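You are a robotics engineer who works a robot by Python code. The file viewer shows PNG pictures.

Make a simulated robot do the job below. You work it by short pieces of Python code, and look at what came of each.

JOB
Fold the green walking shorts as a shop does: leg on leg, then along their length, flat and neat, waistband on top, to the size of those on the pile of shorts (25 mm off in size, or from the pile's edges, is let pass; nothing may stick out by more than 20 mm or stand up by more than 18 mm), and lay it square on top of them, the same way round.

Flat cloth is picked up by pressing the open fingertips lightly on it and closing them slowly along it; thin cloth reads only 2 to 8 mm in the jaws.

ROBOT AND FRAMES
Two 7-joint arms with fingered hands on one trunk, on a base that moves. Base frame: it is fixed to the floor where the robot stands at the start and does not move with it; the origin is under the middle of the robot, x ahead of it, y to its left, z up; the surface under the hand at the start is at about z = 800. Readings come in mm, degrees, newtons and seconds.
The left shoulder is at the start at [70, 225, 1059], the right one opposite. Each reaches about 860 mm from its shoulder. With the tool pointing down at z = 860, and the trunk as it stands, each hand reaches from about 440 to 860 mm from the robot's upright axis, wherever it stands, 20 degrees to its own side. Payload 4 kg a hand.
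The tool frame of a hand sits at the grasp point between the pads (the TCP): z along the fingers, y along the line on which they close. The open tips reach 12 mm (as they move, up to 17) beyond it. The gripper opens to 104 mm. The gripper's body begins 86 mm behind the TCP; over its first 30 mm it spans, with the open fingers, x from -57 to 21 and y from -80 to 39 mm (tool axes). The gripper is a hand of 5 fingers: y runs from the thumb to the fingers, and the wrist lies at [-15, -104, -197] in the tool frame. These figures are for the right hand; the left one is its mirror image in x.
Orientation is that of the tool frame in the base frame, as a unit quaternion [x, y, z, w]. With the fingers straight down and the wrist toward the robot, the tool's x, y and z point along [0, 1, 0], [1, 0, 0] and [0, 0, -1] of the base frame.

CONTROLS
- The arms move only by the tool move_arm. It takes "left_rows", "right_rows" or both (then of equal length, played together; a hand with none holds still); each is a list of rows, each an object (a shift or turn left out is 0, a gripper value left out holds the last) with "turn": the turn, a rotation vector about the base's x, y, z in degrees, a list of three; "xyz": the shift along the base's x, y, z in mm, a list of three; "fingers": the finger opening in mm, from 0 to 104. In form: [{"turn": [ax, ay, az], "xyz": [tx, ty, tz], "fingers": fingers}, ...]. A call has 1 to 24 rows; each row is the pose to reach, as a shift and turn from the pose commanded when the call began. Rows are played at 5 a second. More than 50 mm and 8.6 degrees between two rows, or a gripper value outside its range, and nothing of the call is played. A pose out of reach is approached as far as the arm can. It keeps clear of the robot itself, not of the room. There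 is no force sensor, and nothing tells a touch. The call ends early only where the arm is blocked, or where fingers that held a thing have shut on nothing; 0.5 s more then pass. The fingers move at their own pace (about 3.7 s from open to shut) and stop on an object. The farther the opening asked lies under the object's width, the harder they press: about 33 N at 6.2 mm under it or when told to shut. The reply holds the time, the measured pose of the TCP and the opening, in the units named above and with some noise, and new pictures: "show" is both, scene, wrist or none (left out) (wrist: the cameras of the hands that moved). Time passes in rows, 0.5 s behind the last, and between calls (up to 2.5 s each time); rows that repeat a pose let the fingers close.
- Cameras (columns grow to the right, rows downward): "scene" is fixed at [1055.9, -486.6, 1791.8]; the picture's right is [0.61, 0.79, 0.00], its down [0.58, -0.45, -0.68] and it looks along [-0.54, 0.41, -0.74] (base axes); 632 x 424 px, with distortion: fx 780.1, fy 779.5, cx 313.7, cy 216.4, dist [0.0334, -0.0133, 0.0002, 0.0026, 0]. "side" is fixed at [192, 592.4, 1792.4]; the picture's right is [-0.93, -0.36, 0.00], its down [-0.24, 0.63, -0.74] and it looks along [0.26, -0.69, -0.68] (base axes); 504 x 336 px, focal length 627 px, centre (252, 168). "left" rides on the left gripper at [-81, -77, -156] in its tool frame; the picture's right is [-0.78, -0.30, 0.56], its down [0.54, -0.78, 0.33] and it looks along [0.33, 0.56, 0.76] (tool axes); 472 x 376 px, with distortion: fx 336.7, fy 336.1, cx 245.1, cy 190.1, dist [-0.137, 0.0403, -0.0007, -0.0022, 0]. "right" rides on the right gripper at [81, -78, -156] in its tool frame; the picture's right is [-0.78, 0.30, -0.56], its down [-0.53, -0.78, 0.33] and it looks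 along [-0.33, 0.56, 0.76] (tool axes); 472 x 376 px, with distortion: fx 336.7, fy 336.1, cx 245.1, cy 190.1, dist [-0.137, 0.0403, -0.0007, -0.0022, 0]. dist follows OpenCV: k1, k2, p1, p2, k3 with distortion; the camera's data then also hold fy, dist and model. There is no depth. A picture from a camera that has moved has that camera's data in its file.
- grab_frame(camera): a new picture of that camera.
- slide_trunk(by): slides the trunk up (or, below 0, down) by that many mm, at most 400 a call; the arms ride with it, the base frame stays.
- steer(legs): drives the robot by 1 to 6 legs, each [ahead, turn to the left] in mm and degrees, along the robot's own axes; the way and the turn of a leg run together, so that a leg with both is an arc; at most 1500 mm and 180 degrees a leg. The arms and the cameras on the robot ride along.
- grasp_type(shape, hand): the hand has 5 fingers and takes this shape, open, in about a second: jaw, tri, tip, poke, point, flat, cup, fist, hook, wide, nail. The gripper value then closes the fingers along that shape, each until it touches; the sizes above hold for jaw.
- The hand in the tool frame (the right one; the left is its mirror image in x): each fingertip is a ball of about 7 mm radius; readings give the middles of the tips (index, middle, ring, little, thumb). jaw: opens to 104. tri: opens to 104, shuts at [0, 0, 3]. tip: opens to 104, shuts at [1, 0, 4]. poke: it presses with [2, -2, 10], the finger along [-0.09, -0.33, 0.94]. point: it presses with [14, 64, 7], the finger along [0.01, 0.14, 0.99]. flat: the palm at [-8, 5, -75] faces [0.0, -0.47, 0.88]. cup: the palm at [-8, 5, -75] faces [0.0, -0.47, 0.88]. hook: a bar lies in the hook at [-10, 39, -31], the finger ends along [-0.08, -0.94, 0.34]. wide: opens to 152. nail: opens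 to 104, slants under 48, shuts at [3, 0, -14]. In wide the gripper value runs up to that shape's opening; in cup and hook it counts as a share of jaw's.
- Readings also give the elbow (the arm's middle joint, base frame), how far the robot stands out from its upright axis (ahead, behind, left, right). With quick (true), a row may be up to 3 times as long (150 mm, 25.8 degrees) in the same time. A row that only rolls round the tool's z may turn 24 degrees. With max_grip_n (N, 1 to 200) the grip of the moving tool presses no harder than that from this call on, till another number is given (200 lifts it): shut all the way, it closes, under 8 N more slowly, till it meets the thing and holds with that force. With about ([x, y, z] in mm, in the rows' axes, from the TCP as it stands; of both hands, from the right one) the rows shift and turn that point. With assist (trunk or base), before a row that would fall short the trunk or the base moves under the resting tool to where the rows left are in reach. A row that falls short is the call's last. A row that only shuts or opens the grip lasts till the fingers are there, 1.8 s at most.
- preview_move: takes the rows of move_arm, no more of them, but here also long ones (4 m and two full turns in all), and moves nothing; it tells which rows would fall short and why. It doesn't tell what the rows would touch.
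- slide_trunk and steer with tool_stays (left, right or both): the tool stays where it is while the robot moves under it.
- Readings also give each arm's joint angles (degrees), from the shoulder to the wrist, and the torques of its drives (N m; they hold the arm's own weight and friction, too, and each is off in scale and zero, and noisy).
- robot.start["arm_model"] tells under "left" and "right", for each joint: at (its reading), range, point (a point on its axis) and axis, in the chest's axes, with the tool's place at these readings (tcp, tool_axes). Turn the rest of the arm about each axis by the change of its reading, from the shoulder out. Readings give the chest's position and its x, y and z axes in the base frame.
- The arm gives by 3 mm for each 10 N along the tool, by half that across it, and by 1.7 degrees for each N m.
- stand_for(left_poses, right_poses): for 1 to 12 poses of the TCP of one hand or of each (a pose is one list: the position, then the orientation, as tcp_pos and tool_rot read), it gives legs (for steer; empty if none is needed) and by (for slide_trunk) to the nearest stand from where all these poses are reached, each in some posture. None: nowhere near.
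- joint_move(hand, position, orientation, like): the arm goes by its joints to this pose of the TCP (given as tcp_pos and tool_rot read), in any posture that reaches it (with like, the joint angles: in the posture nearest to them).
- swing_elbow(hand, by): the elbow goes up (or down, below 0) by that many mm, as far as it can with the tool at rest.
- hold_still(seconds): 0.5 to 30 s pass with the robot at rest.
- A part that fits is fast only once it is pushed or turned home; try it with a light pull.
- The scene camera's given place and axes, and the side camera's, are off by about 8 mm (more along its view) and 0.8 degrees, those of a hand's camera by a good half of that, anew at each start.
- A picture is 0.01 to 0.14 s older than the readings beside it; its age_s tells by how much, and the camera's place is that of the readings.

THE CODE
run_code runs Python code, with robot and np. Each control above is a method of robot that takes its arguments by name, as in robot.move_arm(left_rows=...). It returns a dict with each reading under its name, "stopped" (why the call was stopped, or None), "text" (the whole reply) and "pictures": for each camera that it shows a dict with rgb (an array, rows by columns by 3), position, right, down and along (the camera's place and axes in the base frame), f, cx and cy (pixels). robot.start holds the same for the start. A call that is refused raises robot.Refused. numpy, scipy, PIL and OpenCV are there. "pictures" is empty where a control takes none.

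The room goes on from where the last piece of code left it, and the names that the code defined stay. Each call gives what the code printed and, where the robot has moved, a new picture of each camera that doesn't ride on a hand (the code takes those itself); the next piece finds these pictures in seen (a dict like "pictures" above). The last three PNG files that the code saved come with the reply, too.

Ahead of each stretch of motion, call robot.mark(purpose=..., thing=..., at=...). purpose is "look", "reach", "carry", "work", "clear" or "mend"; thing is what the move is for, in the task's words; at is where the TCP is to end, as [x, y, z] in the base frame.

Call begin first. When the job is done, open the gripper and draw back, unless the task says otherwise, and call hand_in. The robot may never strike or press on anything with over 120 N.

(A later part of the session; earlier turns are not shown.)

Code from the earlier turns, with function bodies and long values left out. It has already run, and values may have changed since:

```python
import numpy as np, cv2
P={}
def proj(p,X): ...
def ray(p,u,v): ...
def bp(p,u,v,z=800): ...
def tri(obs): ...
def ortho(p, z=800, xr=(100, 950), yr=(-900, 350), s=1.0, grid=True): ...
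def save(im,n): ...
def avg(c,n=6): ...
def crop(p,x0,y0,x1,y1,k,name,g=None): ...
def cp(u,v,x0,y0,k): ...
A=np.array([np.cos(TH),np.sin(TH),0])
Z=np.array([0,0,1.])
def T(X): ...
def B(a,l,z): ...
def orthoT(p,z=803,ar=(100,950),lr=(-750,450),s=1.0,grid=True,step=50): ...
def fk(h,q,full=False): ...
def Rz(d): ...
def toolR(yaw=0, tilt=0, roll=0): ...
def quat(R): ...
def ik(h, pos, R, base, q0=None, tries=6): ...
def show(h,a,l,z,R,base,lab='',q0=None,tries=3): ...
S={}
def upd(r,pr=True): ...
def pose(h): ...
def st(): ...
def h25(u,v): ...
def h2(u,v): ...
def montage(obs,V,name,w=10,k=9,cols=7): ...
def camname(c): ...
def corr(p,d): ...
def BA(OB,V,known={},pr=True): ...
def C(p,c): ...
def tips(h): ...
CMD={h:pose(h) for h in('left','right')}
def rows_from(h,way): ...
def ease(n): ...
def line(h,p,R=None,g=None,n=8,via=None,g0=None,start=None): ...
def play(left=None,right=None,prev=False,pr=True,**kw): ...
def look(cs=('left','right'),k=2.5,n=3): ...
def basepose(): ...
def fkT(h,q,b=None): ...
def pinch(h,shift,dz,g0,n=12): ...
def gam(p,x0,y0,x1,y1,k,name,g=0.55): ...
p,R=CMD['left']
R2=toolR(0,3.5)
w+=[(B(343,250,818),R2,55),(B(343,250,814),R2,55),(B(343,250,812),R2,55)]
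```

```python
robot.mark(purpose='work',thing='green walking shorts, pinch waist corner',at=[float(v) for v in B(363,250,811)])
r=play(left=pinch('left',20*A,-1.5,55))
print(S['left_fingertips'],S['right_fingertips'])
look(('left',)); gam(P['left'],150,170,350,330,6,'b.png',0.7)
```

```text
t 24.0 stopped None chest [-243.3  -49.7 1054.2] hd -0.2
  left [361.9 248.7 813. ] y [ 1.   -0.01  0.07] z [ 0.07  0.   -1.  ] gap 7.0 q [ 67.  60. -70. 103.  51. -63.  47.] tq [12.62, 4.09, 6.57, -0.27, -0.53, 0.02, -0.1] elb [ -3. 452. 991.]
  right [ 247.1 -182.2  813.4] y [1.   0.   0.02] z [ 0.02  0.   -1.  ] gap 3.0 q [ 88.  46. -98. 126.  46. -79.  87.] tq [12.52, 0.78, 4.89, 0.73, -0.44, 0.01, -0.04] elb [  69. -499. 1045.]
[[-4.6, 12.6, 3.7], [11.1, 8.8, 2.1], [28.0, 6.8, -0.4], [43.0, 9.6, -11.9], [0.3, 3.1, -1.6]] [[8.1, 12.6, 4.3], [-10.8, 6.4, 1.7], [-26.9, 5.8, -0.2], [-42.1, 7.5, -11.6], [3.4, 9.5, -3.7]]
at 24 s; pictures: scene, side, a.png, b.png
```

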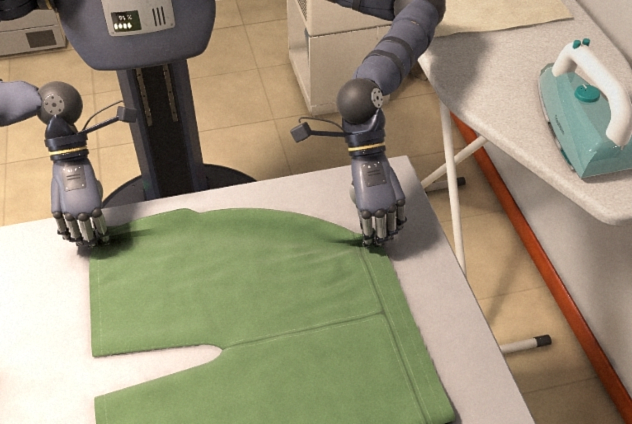

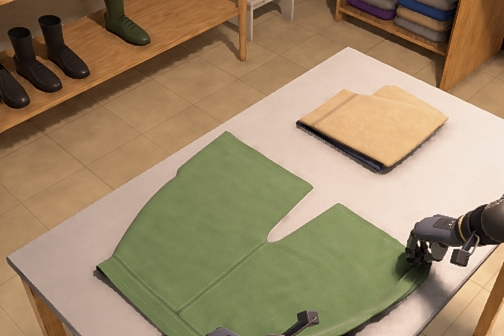

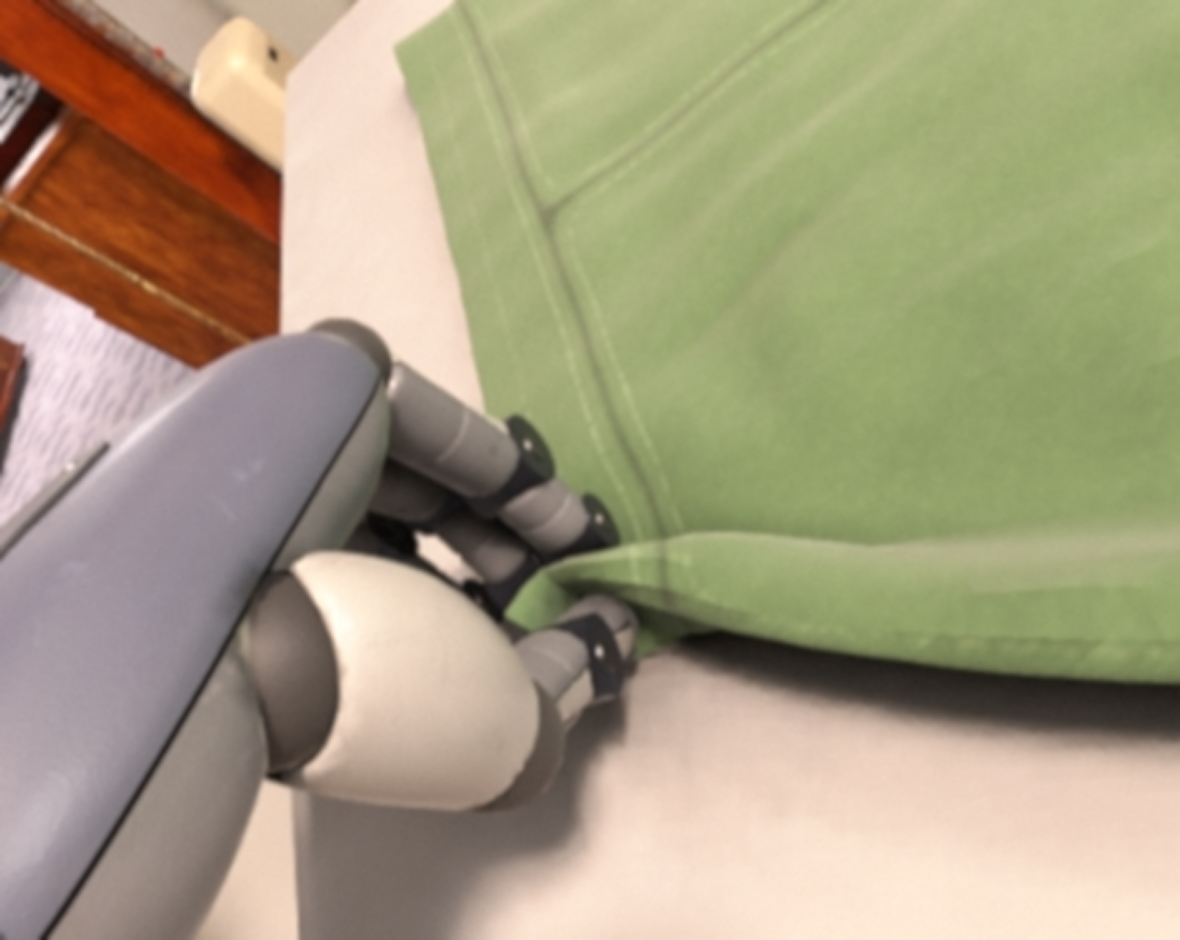

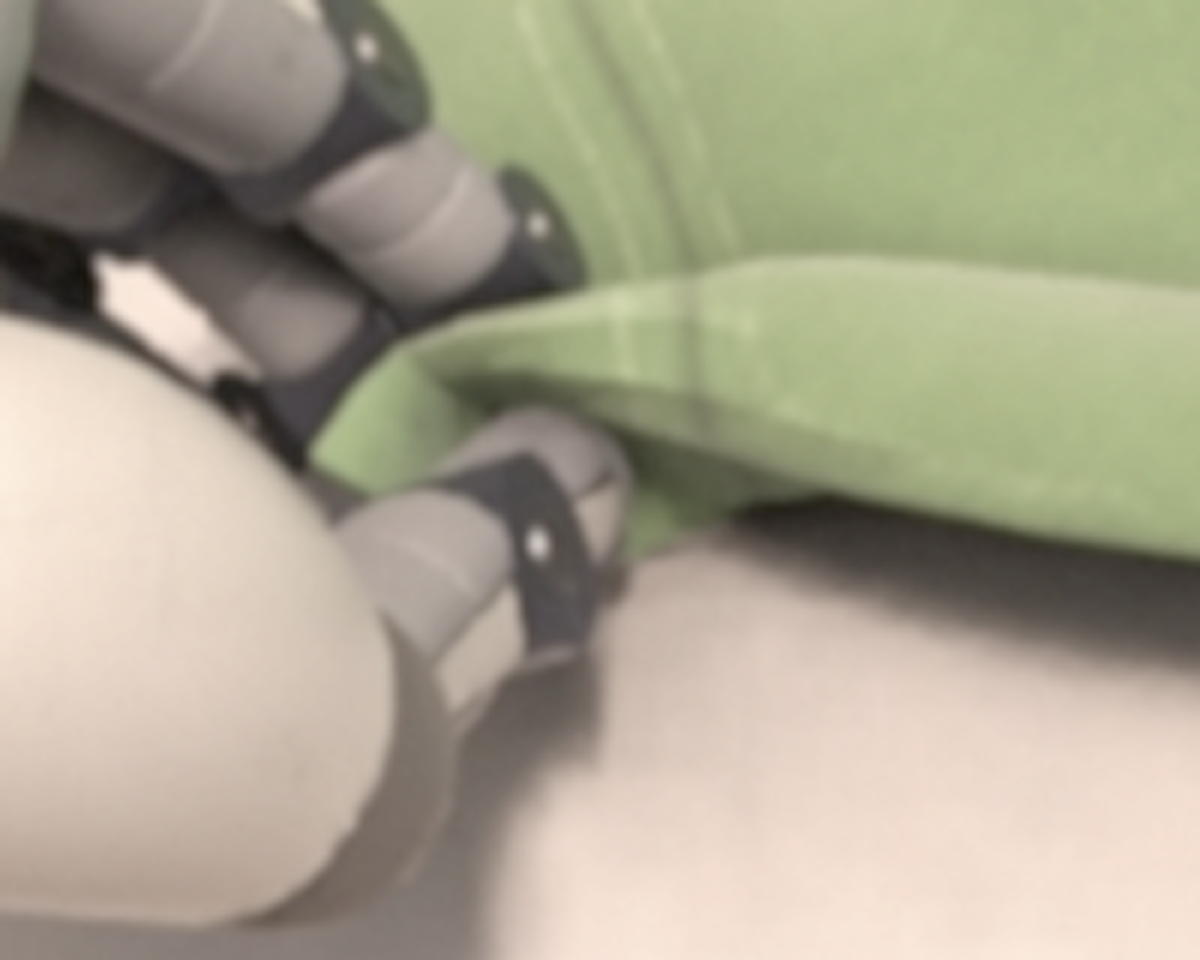

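```python
robot.mark(purpose='work',thing='green walking shorts, fold leg on leg',at=[float(v) for v in B(500,-182,1040)])
r=play(line('left',B(392,250,862),toolR(0,2),None,5,via=B(368,250,842)),line('right',B(300,-182,895),toolR(0,1),None,5,via=B(258,-182,860)))
print(S['left_fingertips'],S['right_fingertips'])
look()
```

```text
t 25.6 stopped None chest [-242.4  -49.6 1054.2] hd -0.2
  left [391.3 249.6 862.5] y [ 1.   -0.    0.04] z [ 0.04 -0.   -1.  ] gap 3.3 q [ 74.  56. -67.  96.  57. -69.  40.] tq [15.84, 3.15, 8.3, 0.81, -0.74, 0.73, 0.04] elb [  24.  436. 1005.]
  right [ 300.2 -182.   895.2] y [1.   0.   0.02] z [ 0.02  0.   -1.  ] gap 3.0 q [ 96.  43. -90. 116.  59. -80.  75.] tq [14.23, 0.16, 6.73, -0.45, -0.93, 0.25, -0.05] elb [  79. -487. 1080.]
[[-5.9, 12.8, 5.1], [11.9, 8.3, 2.7], [28.5, 5.1, 0.2], [43.6, 6.6, -12.0], [0.3, 2.4, -1.7]] [[8.5, 13.8, 5.1], [-10.8, 6.4, 1.7], [-26.9, 5.8, -0.2], [-42.1, 7.5, -11.6], [3.4, 9.5, -3.7]]
at 26 s; pictures: scene, side, a.png, b.png
```

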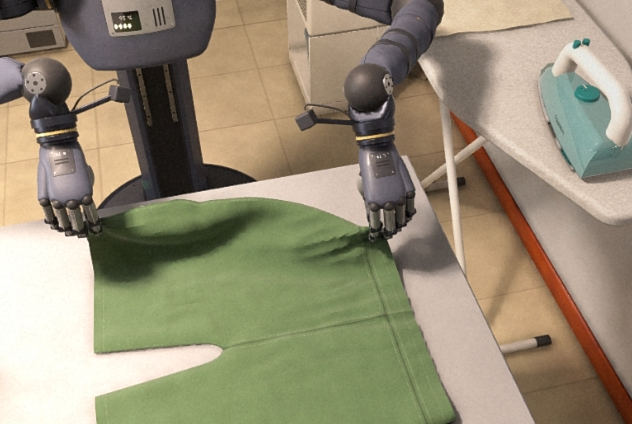

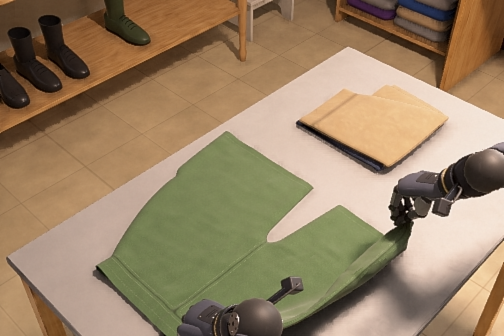

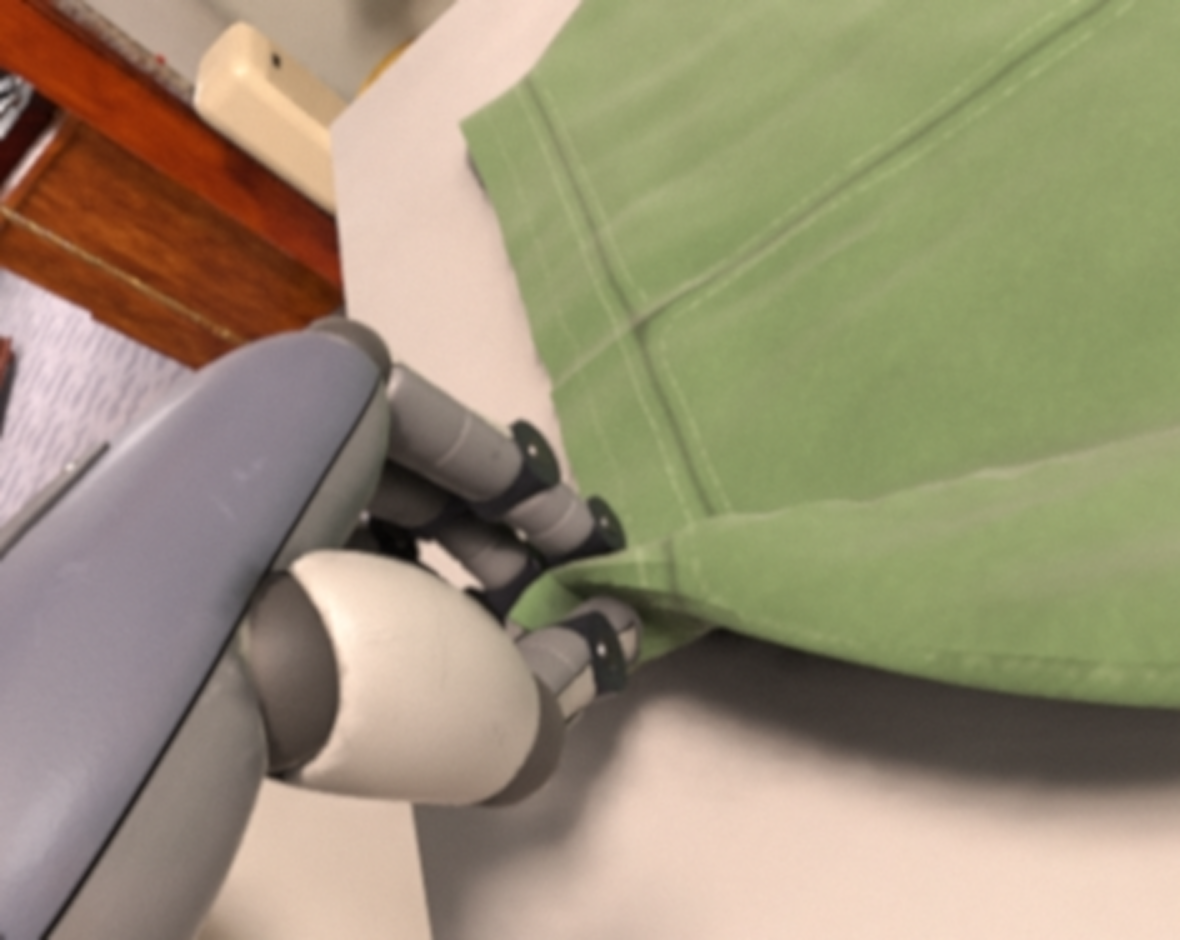

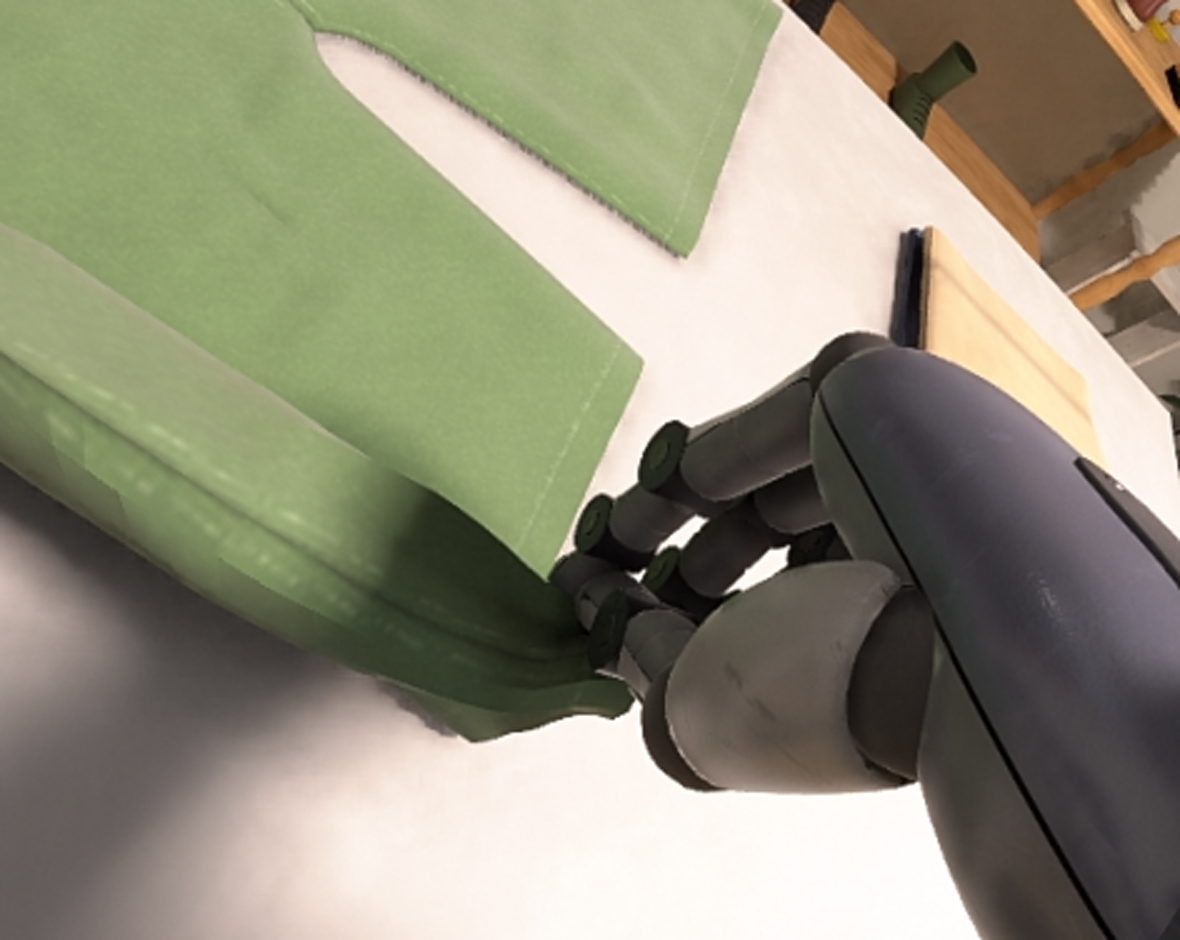

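```python
wl=line('left',B(505,250,938),toolR(0,0),None,9,via=B(440,250,925)); wr=line('right',B(500,-182,1035),toolR(0,0),None,9,via=B(385,-182,1010))
r=play(wl,wr,prev=True)
if 'every row' in r['text']:
    r=play(wl,wr); look()
```

```text
every row is in reach
left fingertips at the last pose, as now bent (base frame): [[571.0, 22.0, 934.0], [574.0, 41.0, 936.0], [577.0, 57.0, 939.0], [585.0, 70.0, 950.0], [564.0, 32.0, 940.0]]
right fingertips at the last pose, as now bent (base frame): [[406.0, -360.0, 1030.0], [390.0, -375.0, 1033.0], [383.0, -390.0, 1035.0], [379.0, -404.0, 1047.0], [399.0, -364.0, 1039.0]]
t 28.4 stopped None chest [-242.2  -49.5 1054. ] hd -0.2
  left [504.5 249.7 938.2] y [ 1. -0. -0.] z [-0. -0. -1.] gap 3.0 q [ 88.  34. -66.  56.  63. -72.  19.] tq [21.48, -0.07, 6.39, 1.19, -0.36, 0.72, -0.04] elb [ 112.  344. 1050.]
  right [ 500.4 -181.8 1034.6] y [1. 0. 0.] z [ 0.  0. -1.] gap 3.0 q [105.  16. -84.  48.  74. -76.  33.] tq [20.14, 1.02, 4.44, 0.55, -0.57, 0.71, 0.11] elb [ 138. -346. 1139.]
at 29 s; pictures: scene, side, a.png, b.png
```

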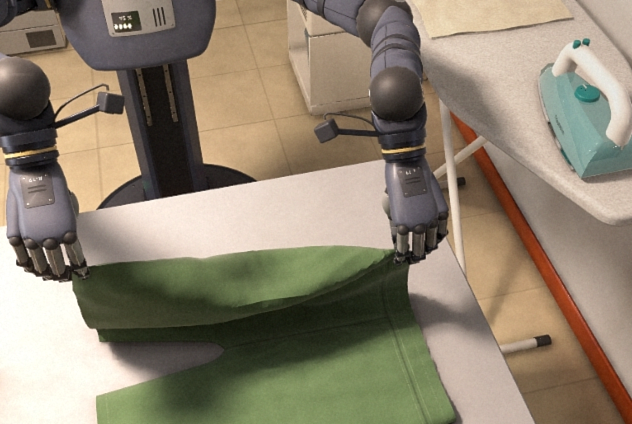

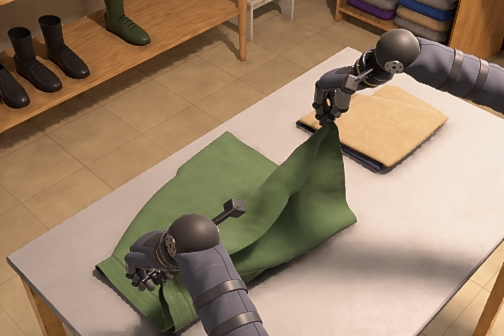

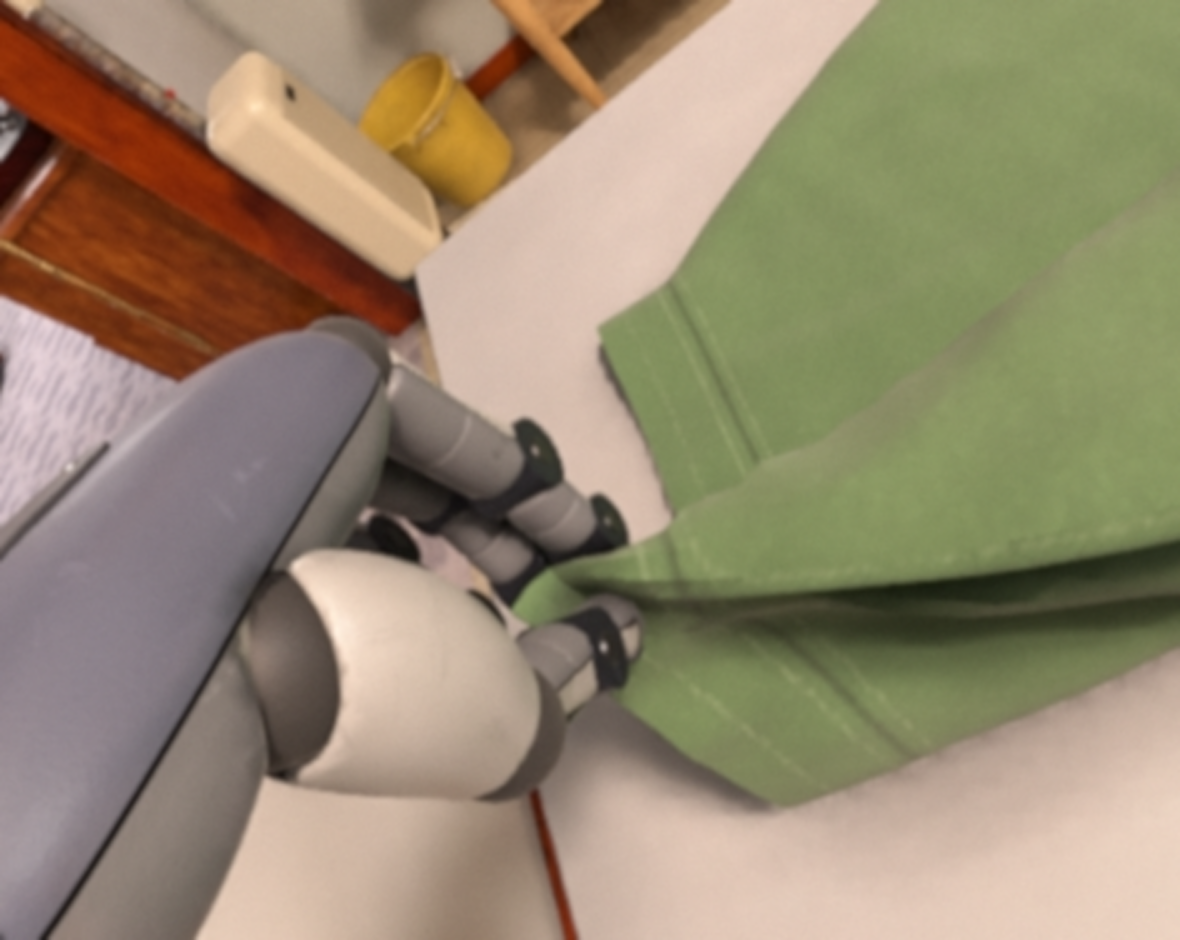

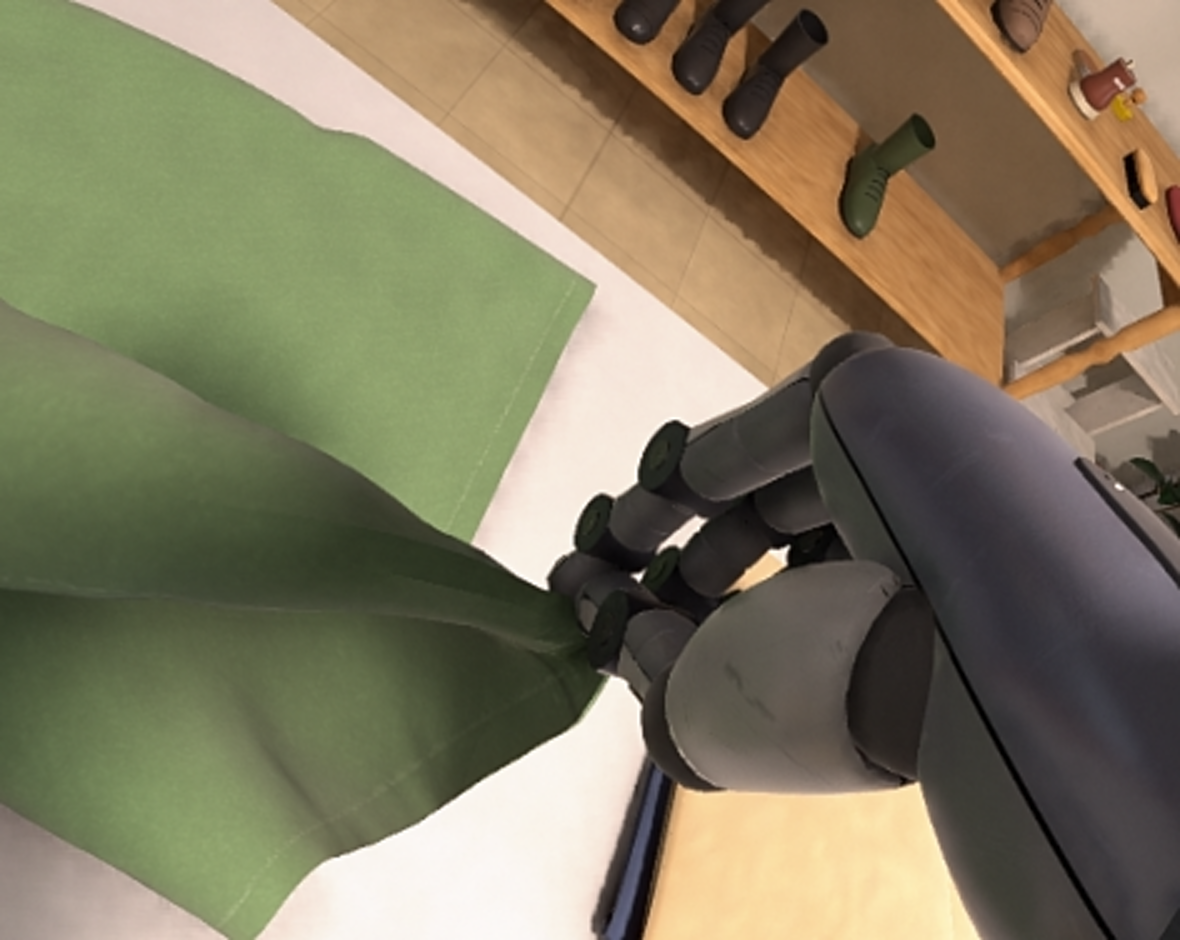

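```python
b=(60,-18,12,1054)
show('right',500,-182,1035,toolR(),b,'apex',q0=S['right_joint angles'],tries=1); show('left',505,250,938,toolR(),b,'apex',q0=S['left_joint angles'],tries=1)
show('right',778,-182,828,toolR(0,-30),b,'rel',q0=S['right_joint angles'],tries=1); show('left',665,250,828,toolR(0,-30),b,'rel',q0=S['left_joint angles'],tries=1)
robot.mark(purpose='work',thing='green walking shorts, fold leg on leg',at=[float(v) for v in B(778,-182,828)])
r=upd(robot.steer(legs=[[305,12]],tool_stays='both'))
print(r['text'][:200])
```

```text
apex right (500, -182, 1035) err 0.0 margin 9 [128.  68. -89. 135.  89. -98.  76.] elbow [ 348. -491. 1143.]
apex left (505, 250, 938) err 0.0 margin 19 [100.  56. -85. 125.  71. -78.  59.] elbow [ 221.  514. 1090.]
rel right (778, -182, 828) err 0.0 margin 30 [ 88.  30. -85.  42.  83. -85.  24.] elbow [ 495. -305. 1046.]
rel left (665, 250, 828) err 0.0 margin 31 [ 89.  18. -89.  52.  86. -84.  22.] elbow [ 378.  363. 1050.]
t 36.0 stopped None chest [  63.4  -18.7 1052. ] hd 11.8
  left [507.9 249.2 938.8] y [1. 0. 0.] z [ 0. -0. -1.] gap 3.0 q [ 84.  54. -65. 125.  67. -88.  56.] tq [14.34, 0.25, 7.23, -1.29, -0.78, 0.41, 0.01] elb [ 239.  509. 1037.]
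  right [ 502.6 -182.2 1035.3] y [1. 0. 0.] z [ 0.  0. -1.] gap 3.0 q [ 117.   66.  -76.  134.   88. -103.   76.] tq [9.41, -2.95, 4.44, -3.09, -0.83, 0.08, 0.0] elb [ 366. -487. 1123.]
clock: 36.0
left_tcp_pos: [564.9, 30.9, 938.8]
left_tool_rot: [0.833, 0.553, -0.001, 0.001]
left_finger_gap: 3.0
left_shape: jaw
left_fingertips: [[-5.9, 12.8, 5.1], [11.2, 9.3, 3.7], [28.2, 3.6, 1.0]
at 36 s; pictures: scene, side
```

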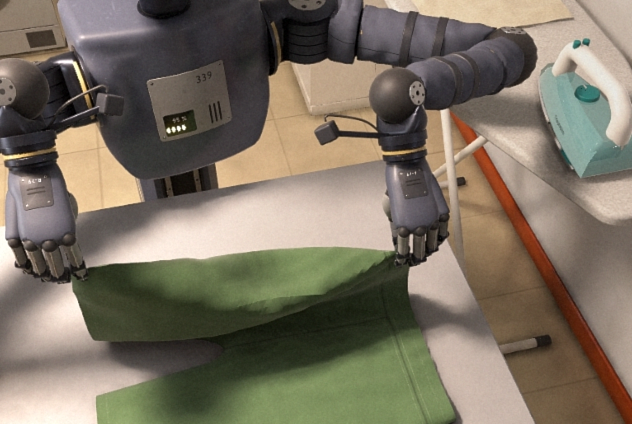

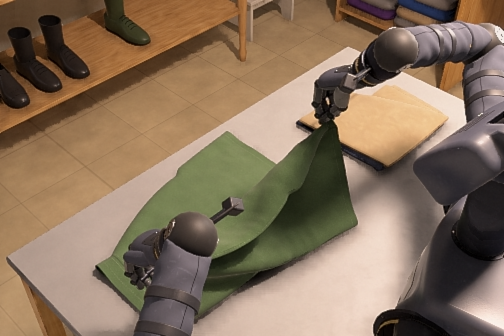

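```python
CMD={h:pose(h) for h in('left','right')}
wl=line('left',B(652,248,845),toolR(0,-27),None,12,via=B(620,249,925)); wr=line('right',B(765,-184,850),toolR(0,-27),None,12,via=B(690,-183,1010))
r=play(wl,wr,prev=True)
if 'every row' in r['text']:
    r=play(wl,wr); look(); save(orthoT(C(P['side'],'side'),808,(400,900),(-350,400),1.6),'c.png')
```

```text
every row is in reach
left fingertips at the last pose, as now bent (base frame): [[703.0, -36.0, 835.0], [708.0, -19.0, 838.0], [711.0, -2.0, 843.0], [724.0, 9.0, 853.0], [700.0, -29.0, 845.0]]
right fingertips at the last pose, as now bent (base frame): [[645.0, -464.0, 839.0], [632.0, -480.0, 846.0], [626.0, -495.0, 848.0], [627.0, -511.0, 858.0], [643.0, -469.0, 850.0]]
t 39.4 stopped None chest [  63.2  -18.7 1051.4] hd 11.7
  left [651.4 247.5 845.2] y [ 0.89  0.   -0.45] z [-0.45  0.   -0.89] gap 3.0 q [ 83.  23. -73.  64.  73. -91.  27.] tq [21.47, -0.37, 6.91, 1.22, -0.2, 0.29, 0.02] elb [ 367.  386. 1019.]
  right [ 764.3 -184.   849.9] y [ 0.89 -0.   -0.46] z [-0.46 -0.   -0.89] gap 3.0 q [ 91.  36. -88.  56.  84. -84.  31.] tq [19.36, 0.51, 5.16, 0.53, -0.34, 0.4, 0.06] elb [ 487. -343. 1059.]
at 40 s; pictures: scene, side, a.png, b.png, c.png
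```

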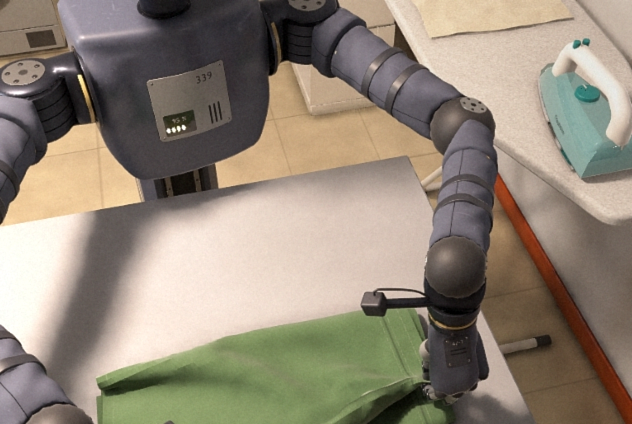

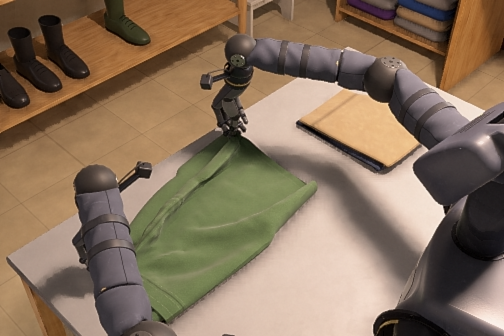

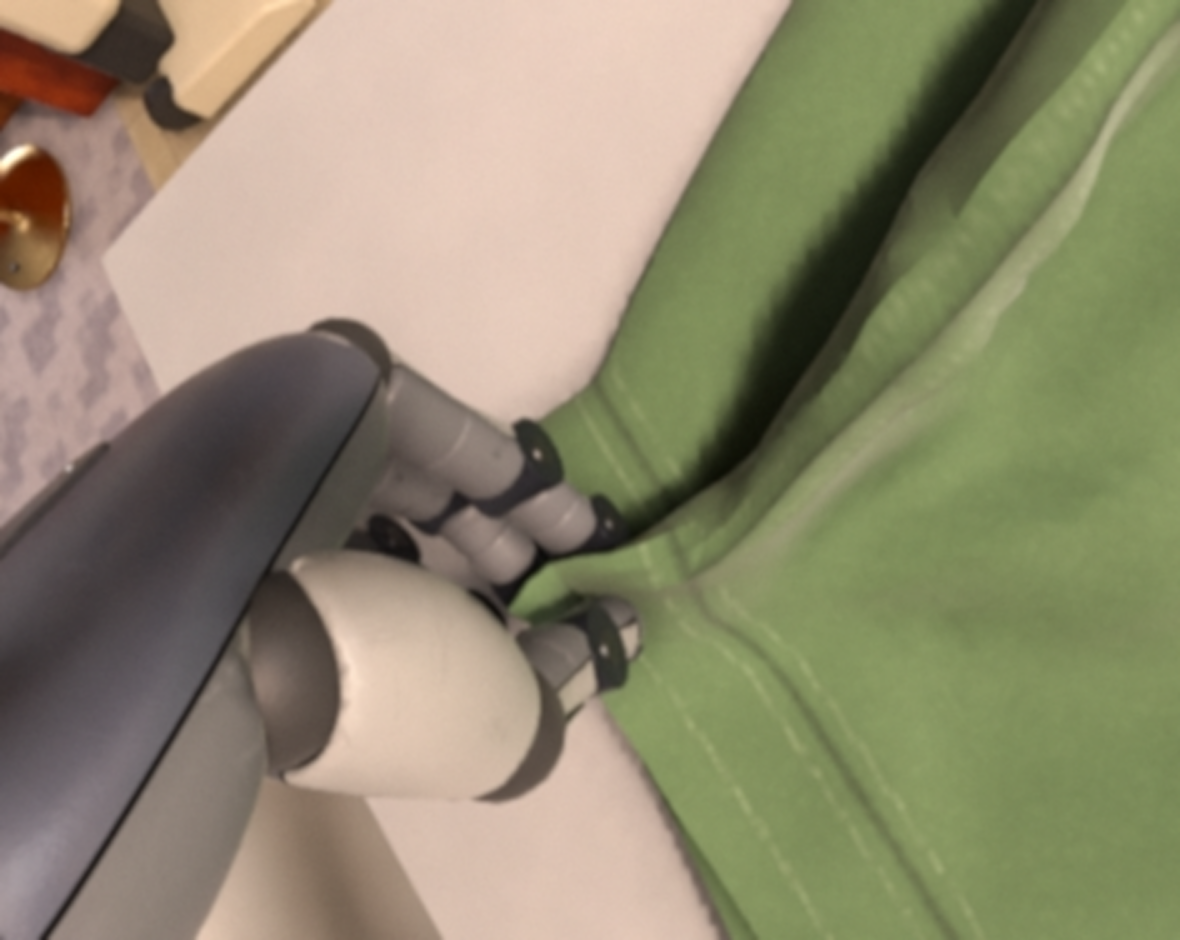

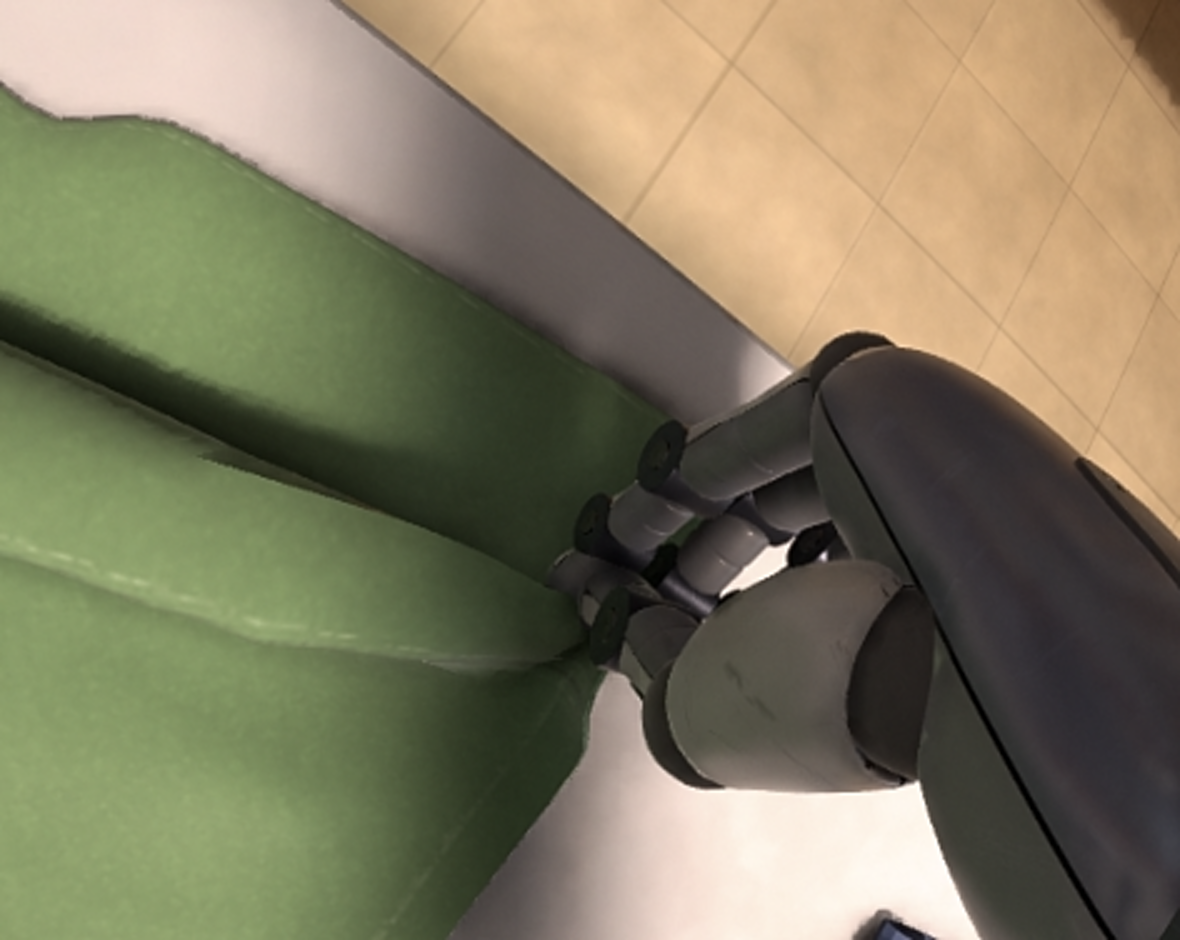

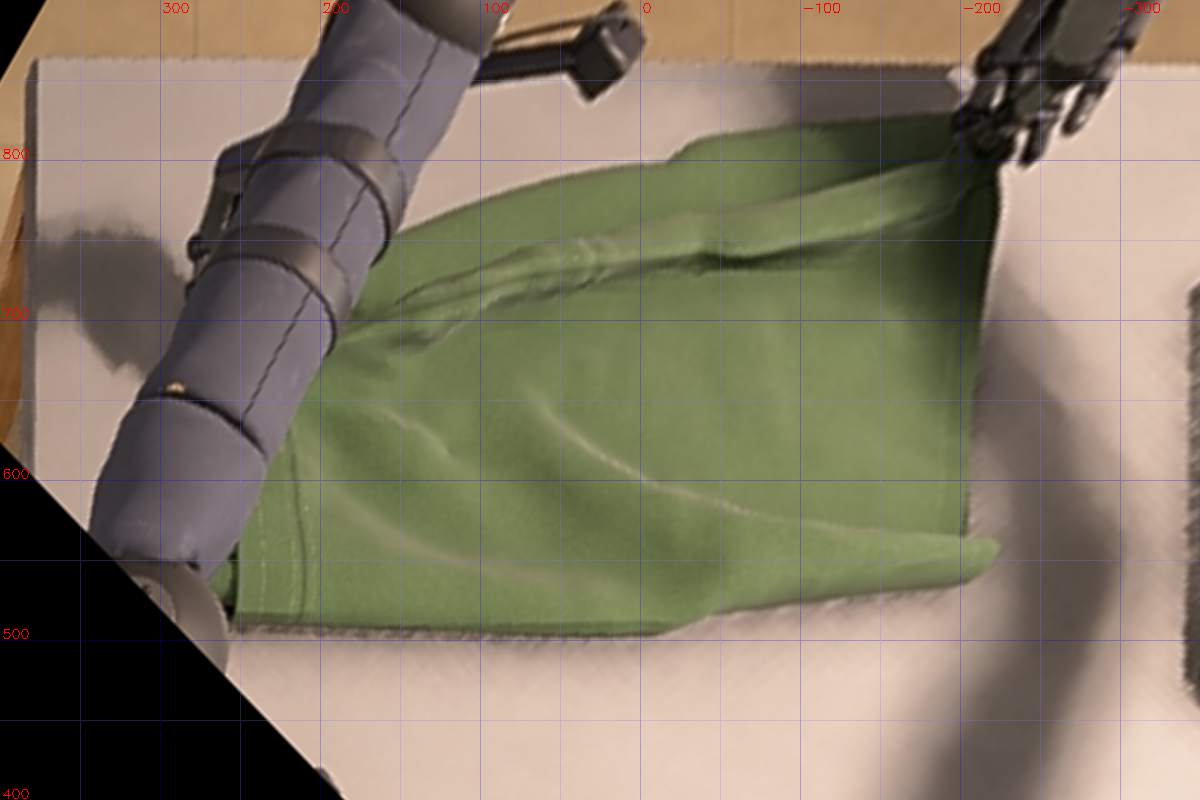

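```python
Rr=toolR(0,-27)
pl=B(666,252,828); pr_=B(781,-185,828)
wl=line('left',pl,None,None,4); wr=line('right',pr_,None,None,4)
y=Rr[:,1]
for g in (6,12,18,24,30,36,36):
    wl.append((pl-y*g*0.25+Z*g*0.08,Rr,g)); wr.append((pr_-y*g*0.25+Z*g*0.08,Rr,g))
r=play(wl,wr); print(S['left_fingertips'],S['right_fingertips']); look(); save(orthoT(C(P['side'],'side'),808,(400,900),(-350,400),1.6),'c.png')
```

```text
t 42.3 stopped None chest [  63.7  -18.6 1051.9] hd 11.7
  left [658.4 252.  834.6] y [ 0.89  0.   -0.45] z [-0.45  0.   -0.89] gap 35.1 q [ 83.  22. -75.  62.  74. -89.  26.] tq [20.75, -0.12, 6.83, 1.33, -0.16, 0.35, 0.01] elb [ 369.  384. 1020.]
  right [ 773.  -185.3  835.1] y [ 0.89 -0.   -0.45] z [-0.45 -0.   -0.89] gap 33.3 q [ 90.  35. -88.  52.  84. -83.  30.] tq [19.18, 0.49, 5.26, 0.54, -0.2, 0.18, -0.03] elb [ 490. -334. 1051.]
[[-5.9, 24.9, 3.9], [11.9, 25.2, 3.9], [27.7, 26.8, 0.1], [43.3, 28.2, -11.8], [-0.5, -26.2, 3.7]] [[5.6, 25.0, 3.2], [-11.4, 25.6, 3.9], [-26.9, 24.5, 0.3], [-43.8, 28.8, -11.9], [0.0, -24.5, 3.4]]
at 42 s; pictures: scene, side, a.png, b.png, c.png
```

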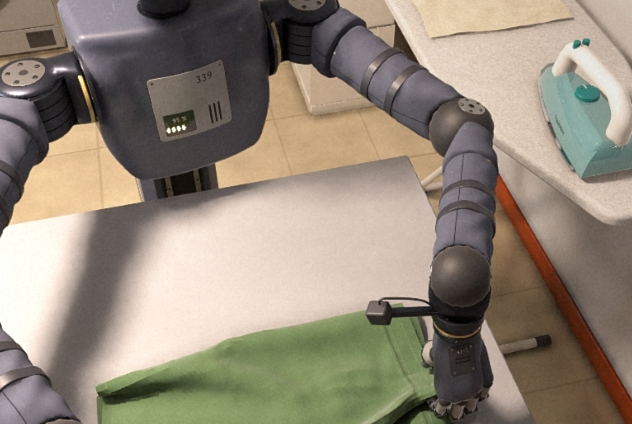

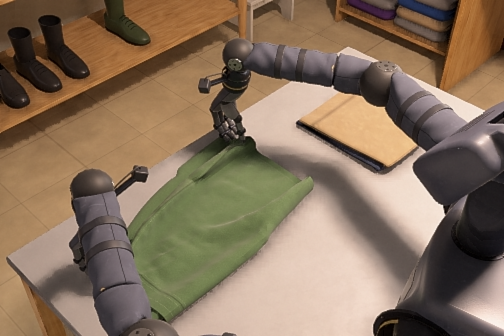

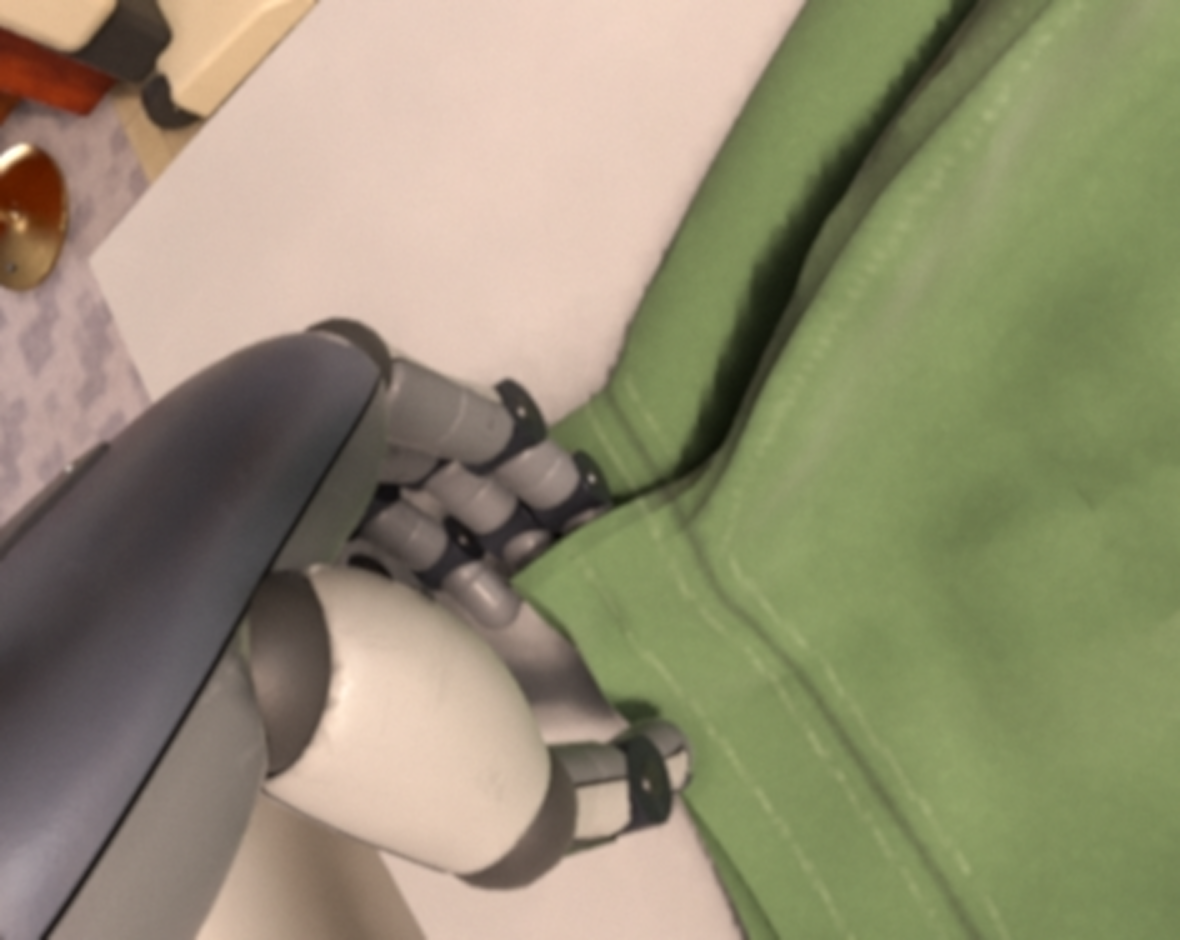

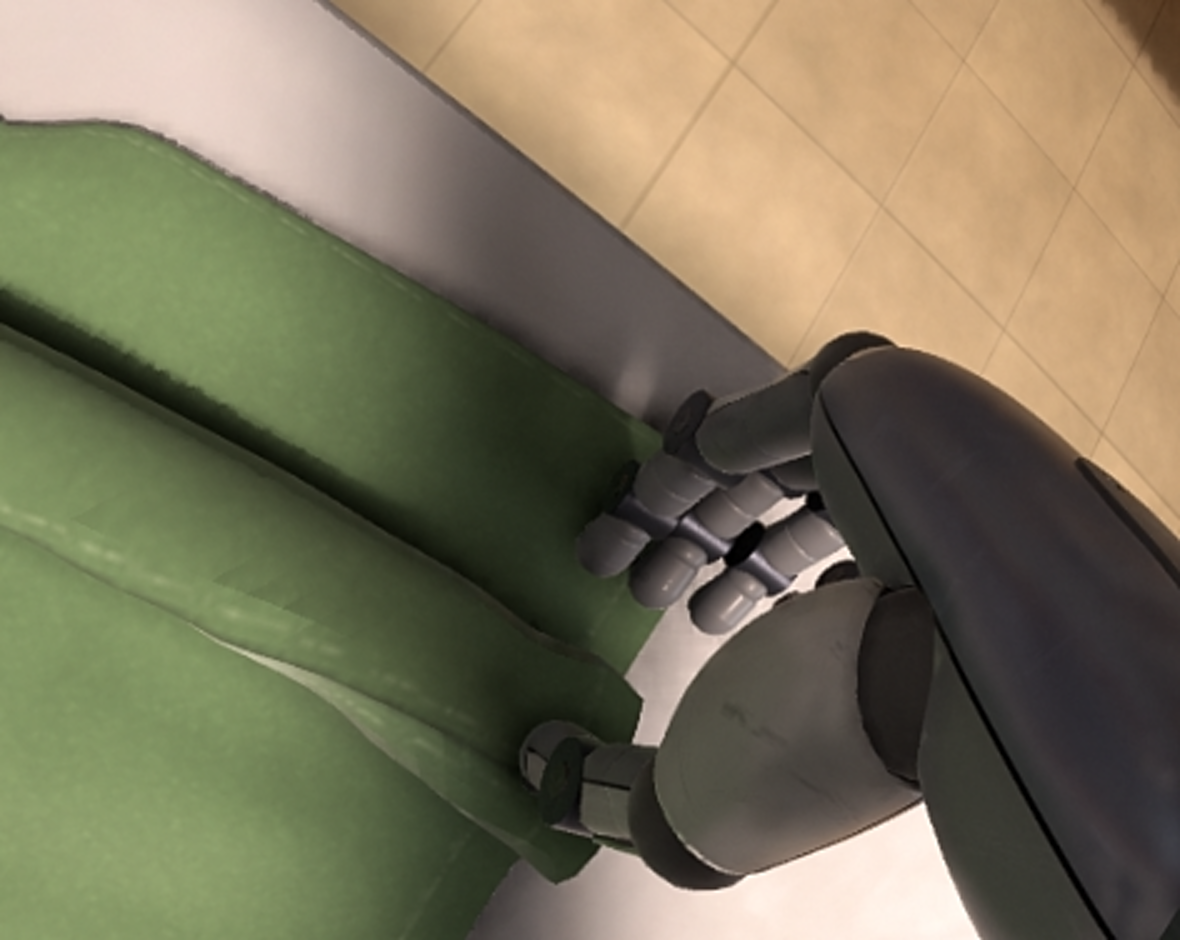

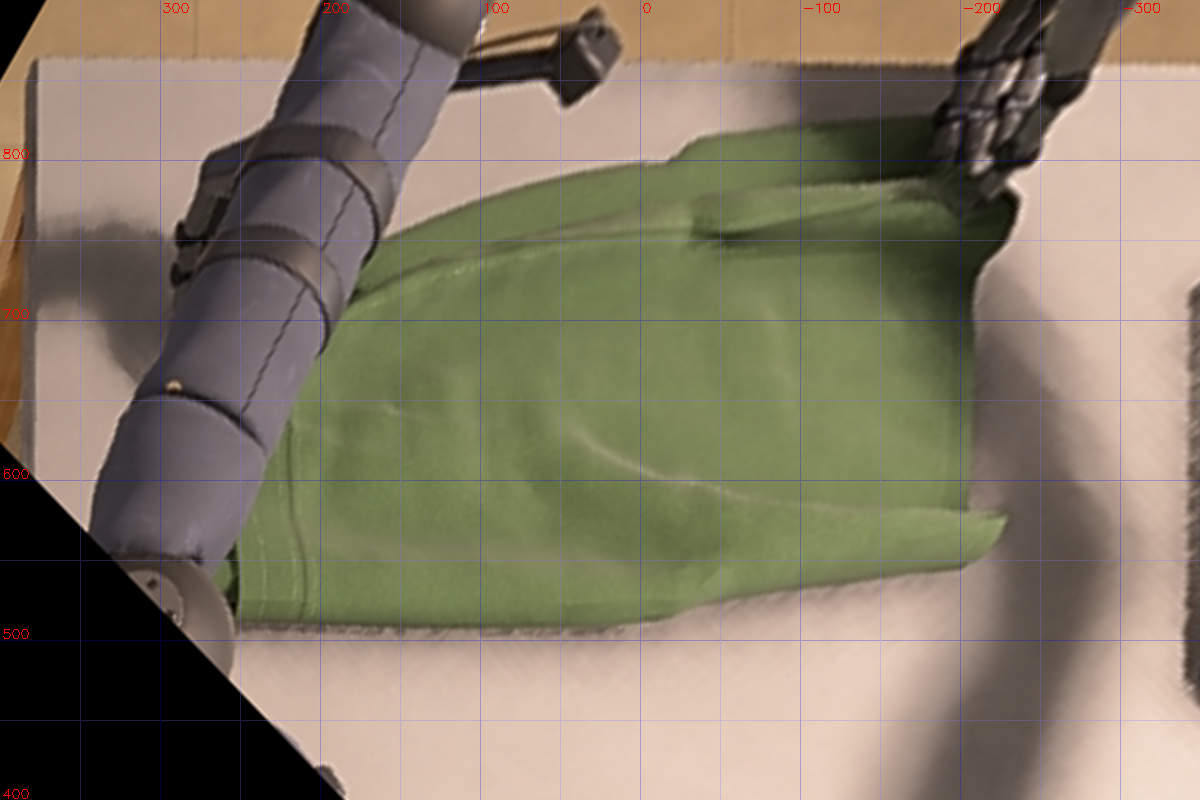

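```python
pr_=C(P['right'],'right'); ps=C(P['side'],'side')
for z in (810,820,830):
    print(z,[np.round(T(bp(pr_,*h25(*q),z))[:2]).tolist() for q in [(0,510),(190,610),(400,700),(505,755),(555,880),(640,700),(400,550),(0,325)]])
save(orthoT(pr_,815,(650,880),(-260,40),4,True,20),'a.png')
save(orthoT(ps,815,(650,880),(-260,40),4,True,20),'b.png')
crop(P['scene'],80,290,480,424,3,'c.png')
print(np.round([T(t) for t in tips('right')]),np.round([T(t) for t in tips('left')]))
```

```text
810 [[733.0, -64.0], [734.0, -108.0], [738.0, -160.0], [738.0, -190.0], [714.0, -221.0], [766.0, -216.0], [769.0, -141.0], [766.0, -44.0]]
820 [[736.0, -66.0], [736.0, -108.0], [740.0, -157.0], [740.0, -186.0], [717.0, -215.0], [767.0, -210.0], [769.0, -139.0], [767.0, -47.0]]
830 [[738.0, -68.0], [739.0, -108.0], [742.0, -154.0], [742.0, -182.0], [721.0, -209.0], [768.0, -204.0], [770.0, -137.0], [767.0, -50.0]]
[[ 794. -180.  821.]
 [ 794. -197.  820.]
 [ 795. -212.  824.]
 [ 804. -229.  833.]
 [ 750. -185.  843.]] [[679. 246. 820.]
 [679. 264. 820.]
 [682. 280. 822.]
 [689. 295. 833.]
 [633. 251. 843.]]
at 42 s; pictures: a.png, b.png, c.png
```

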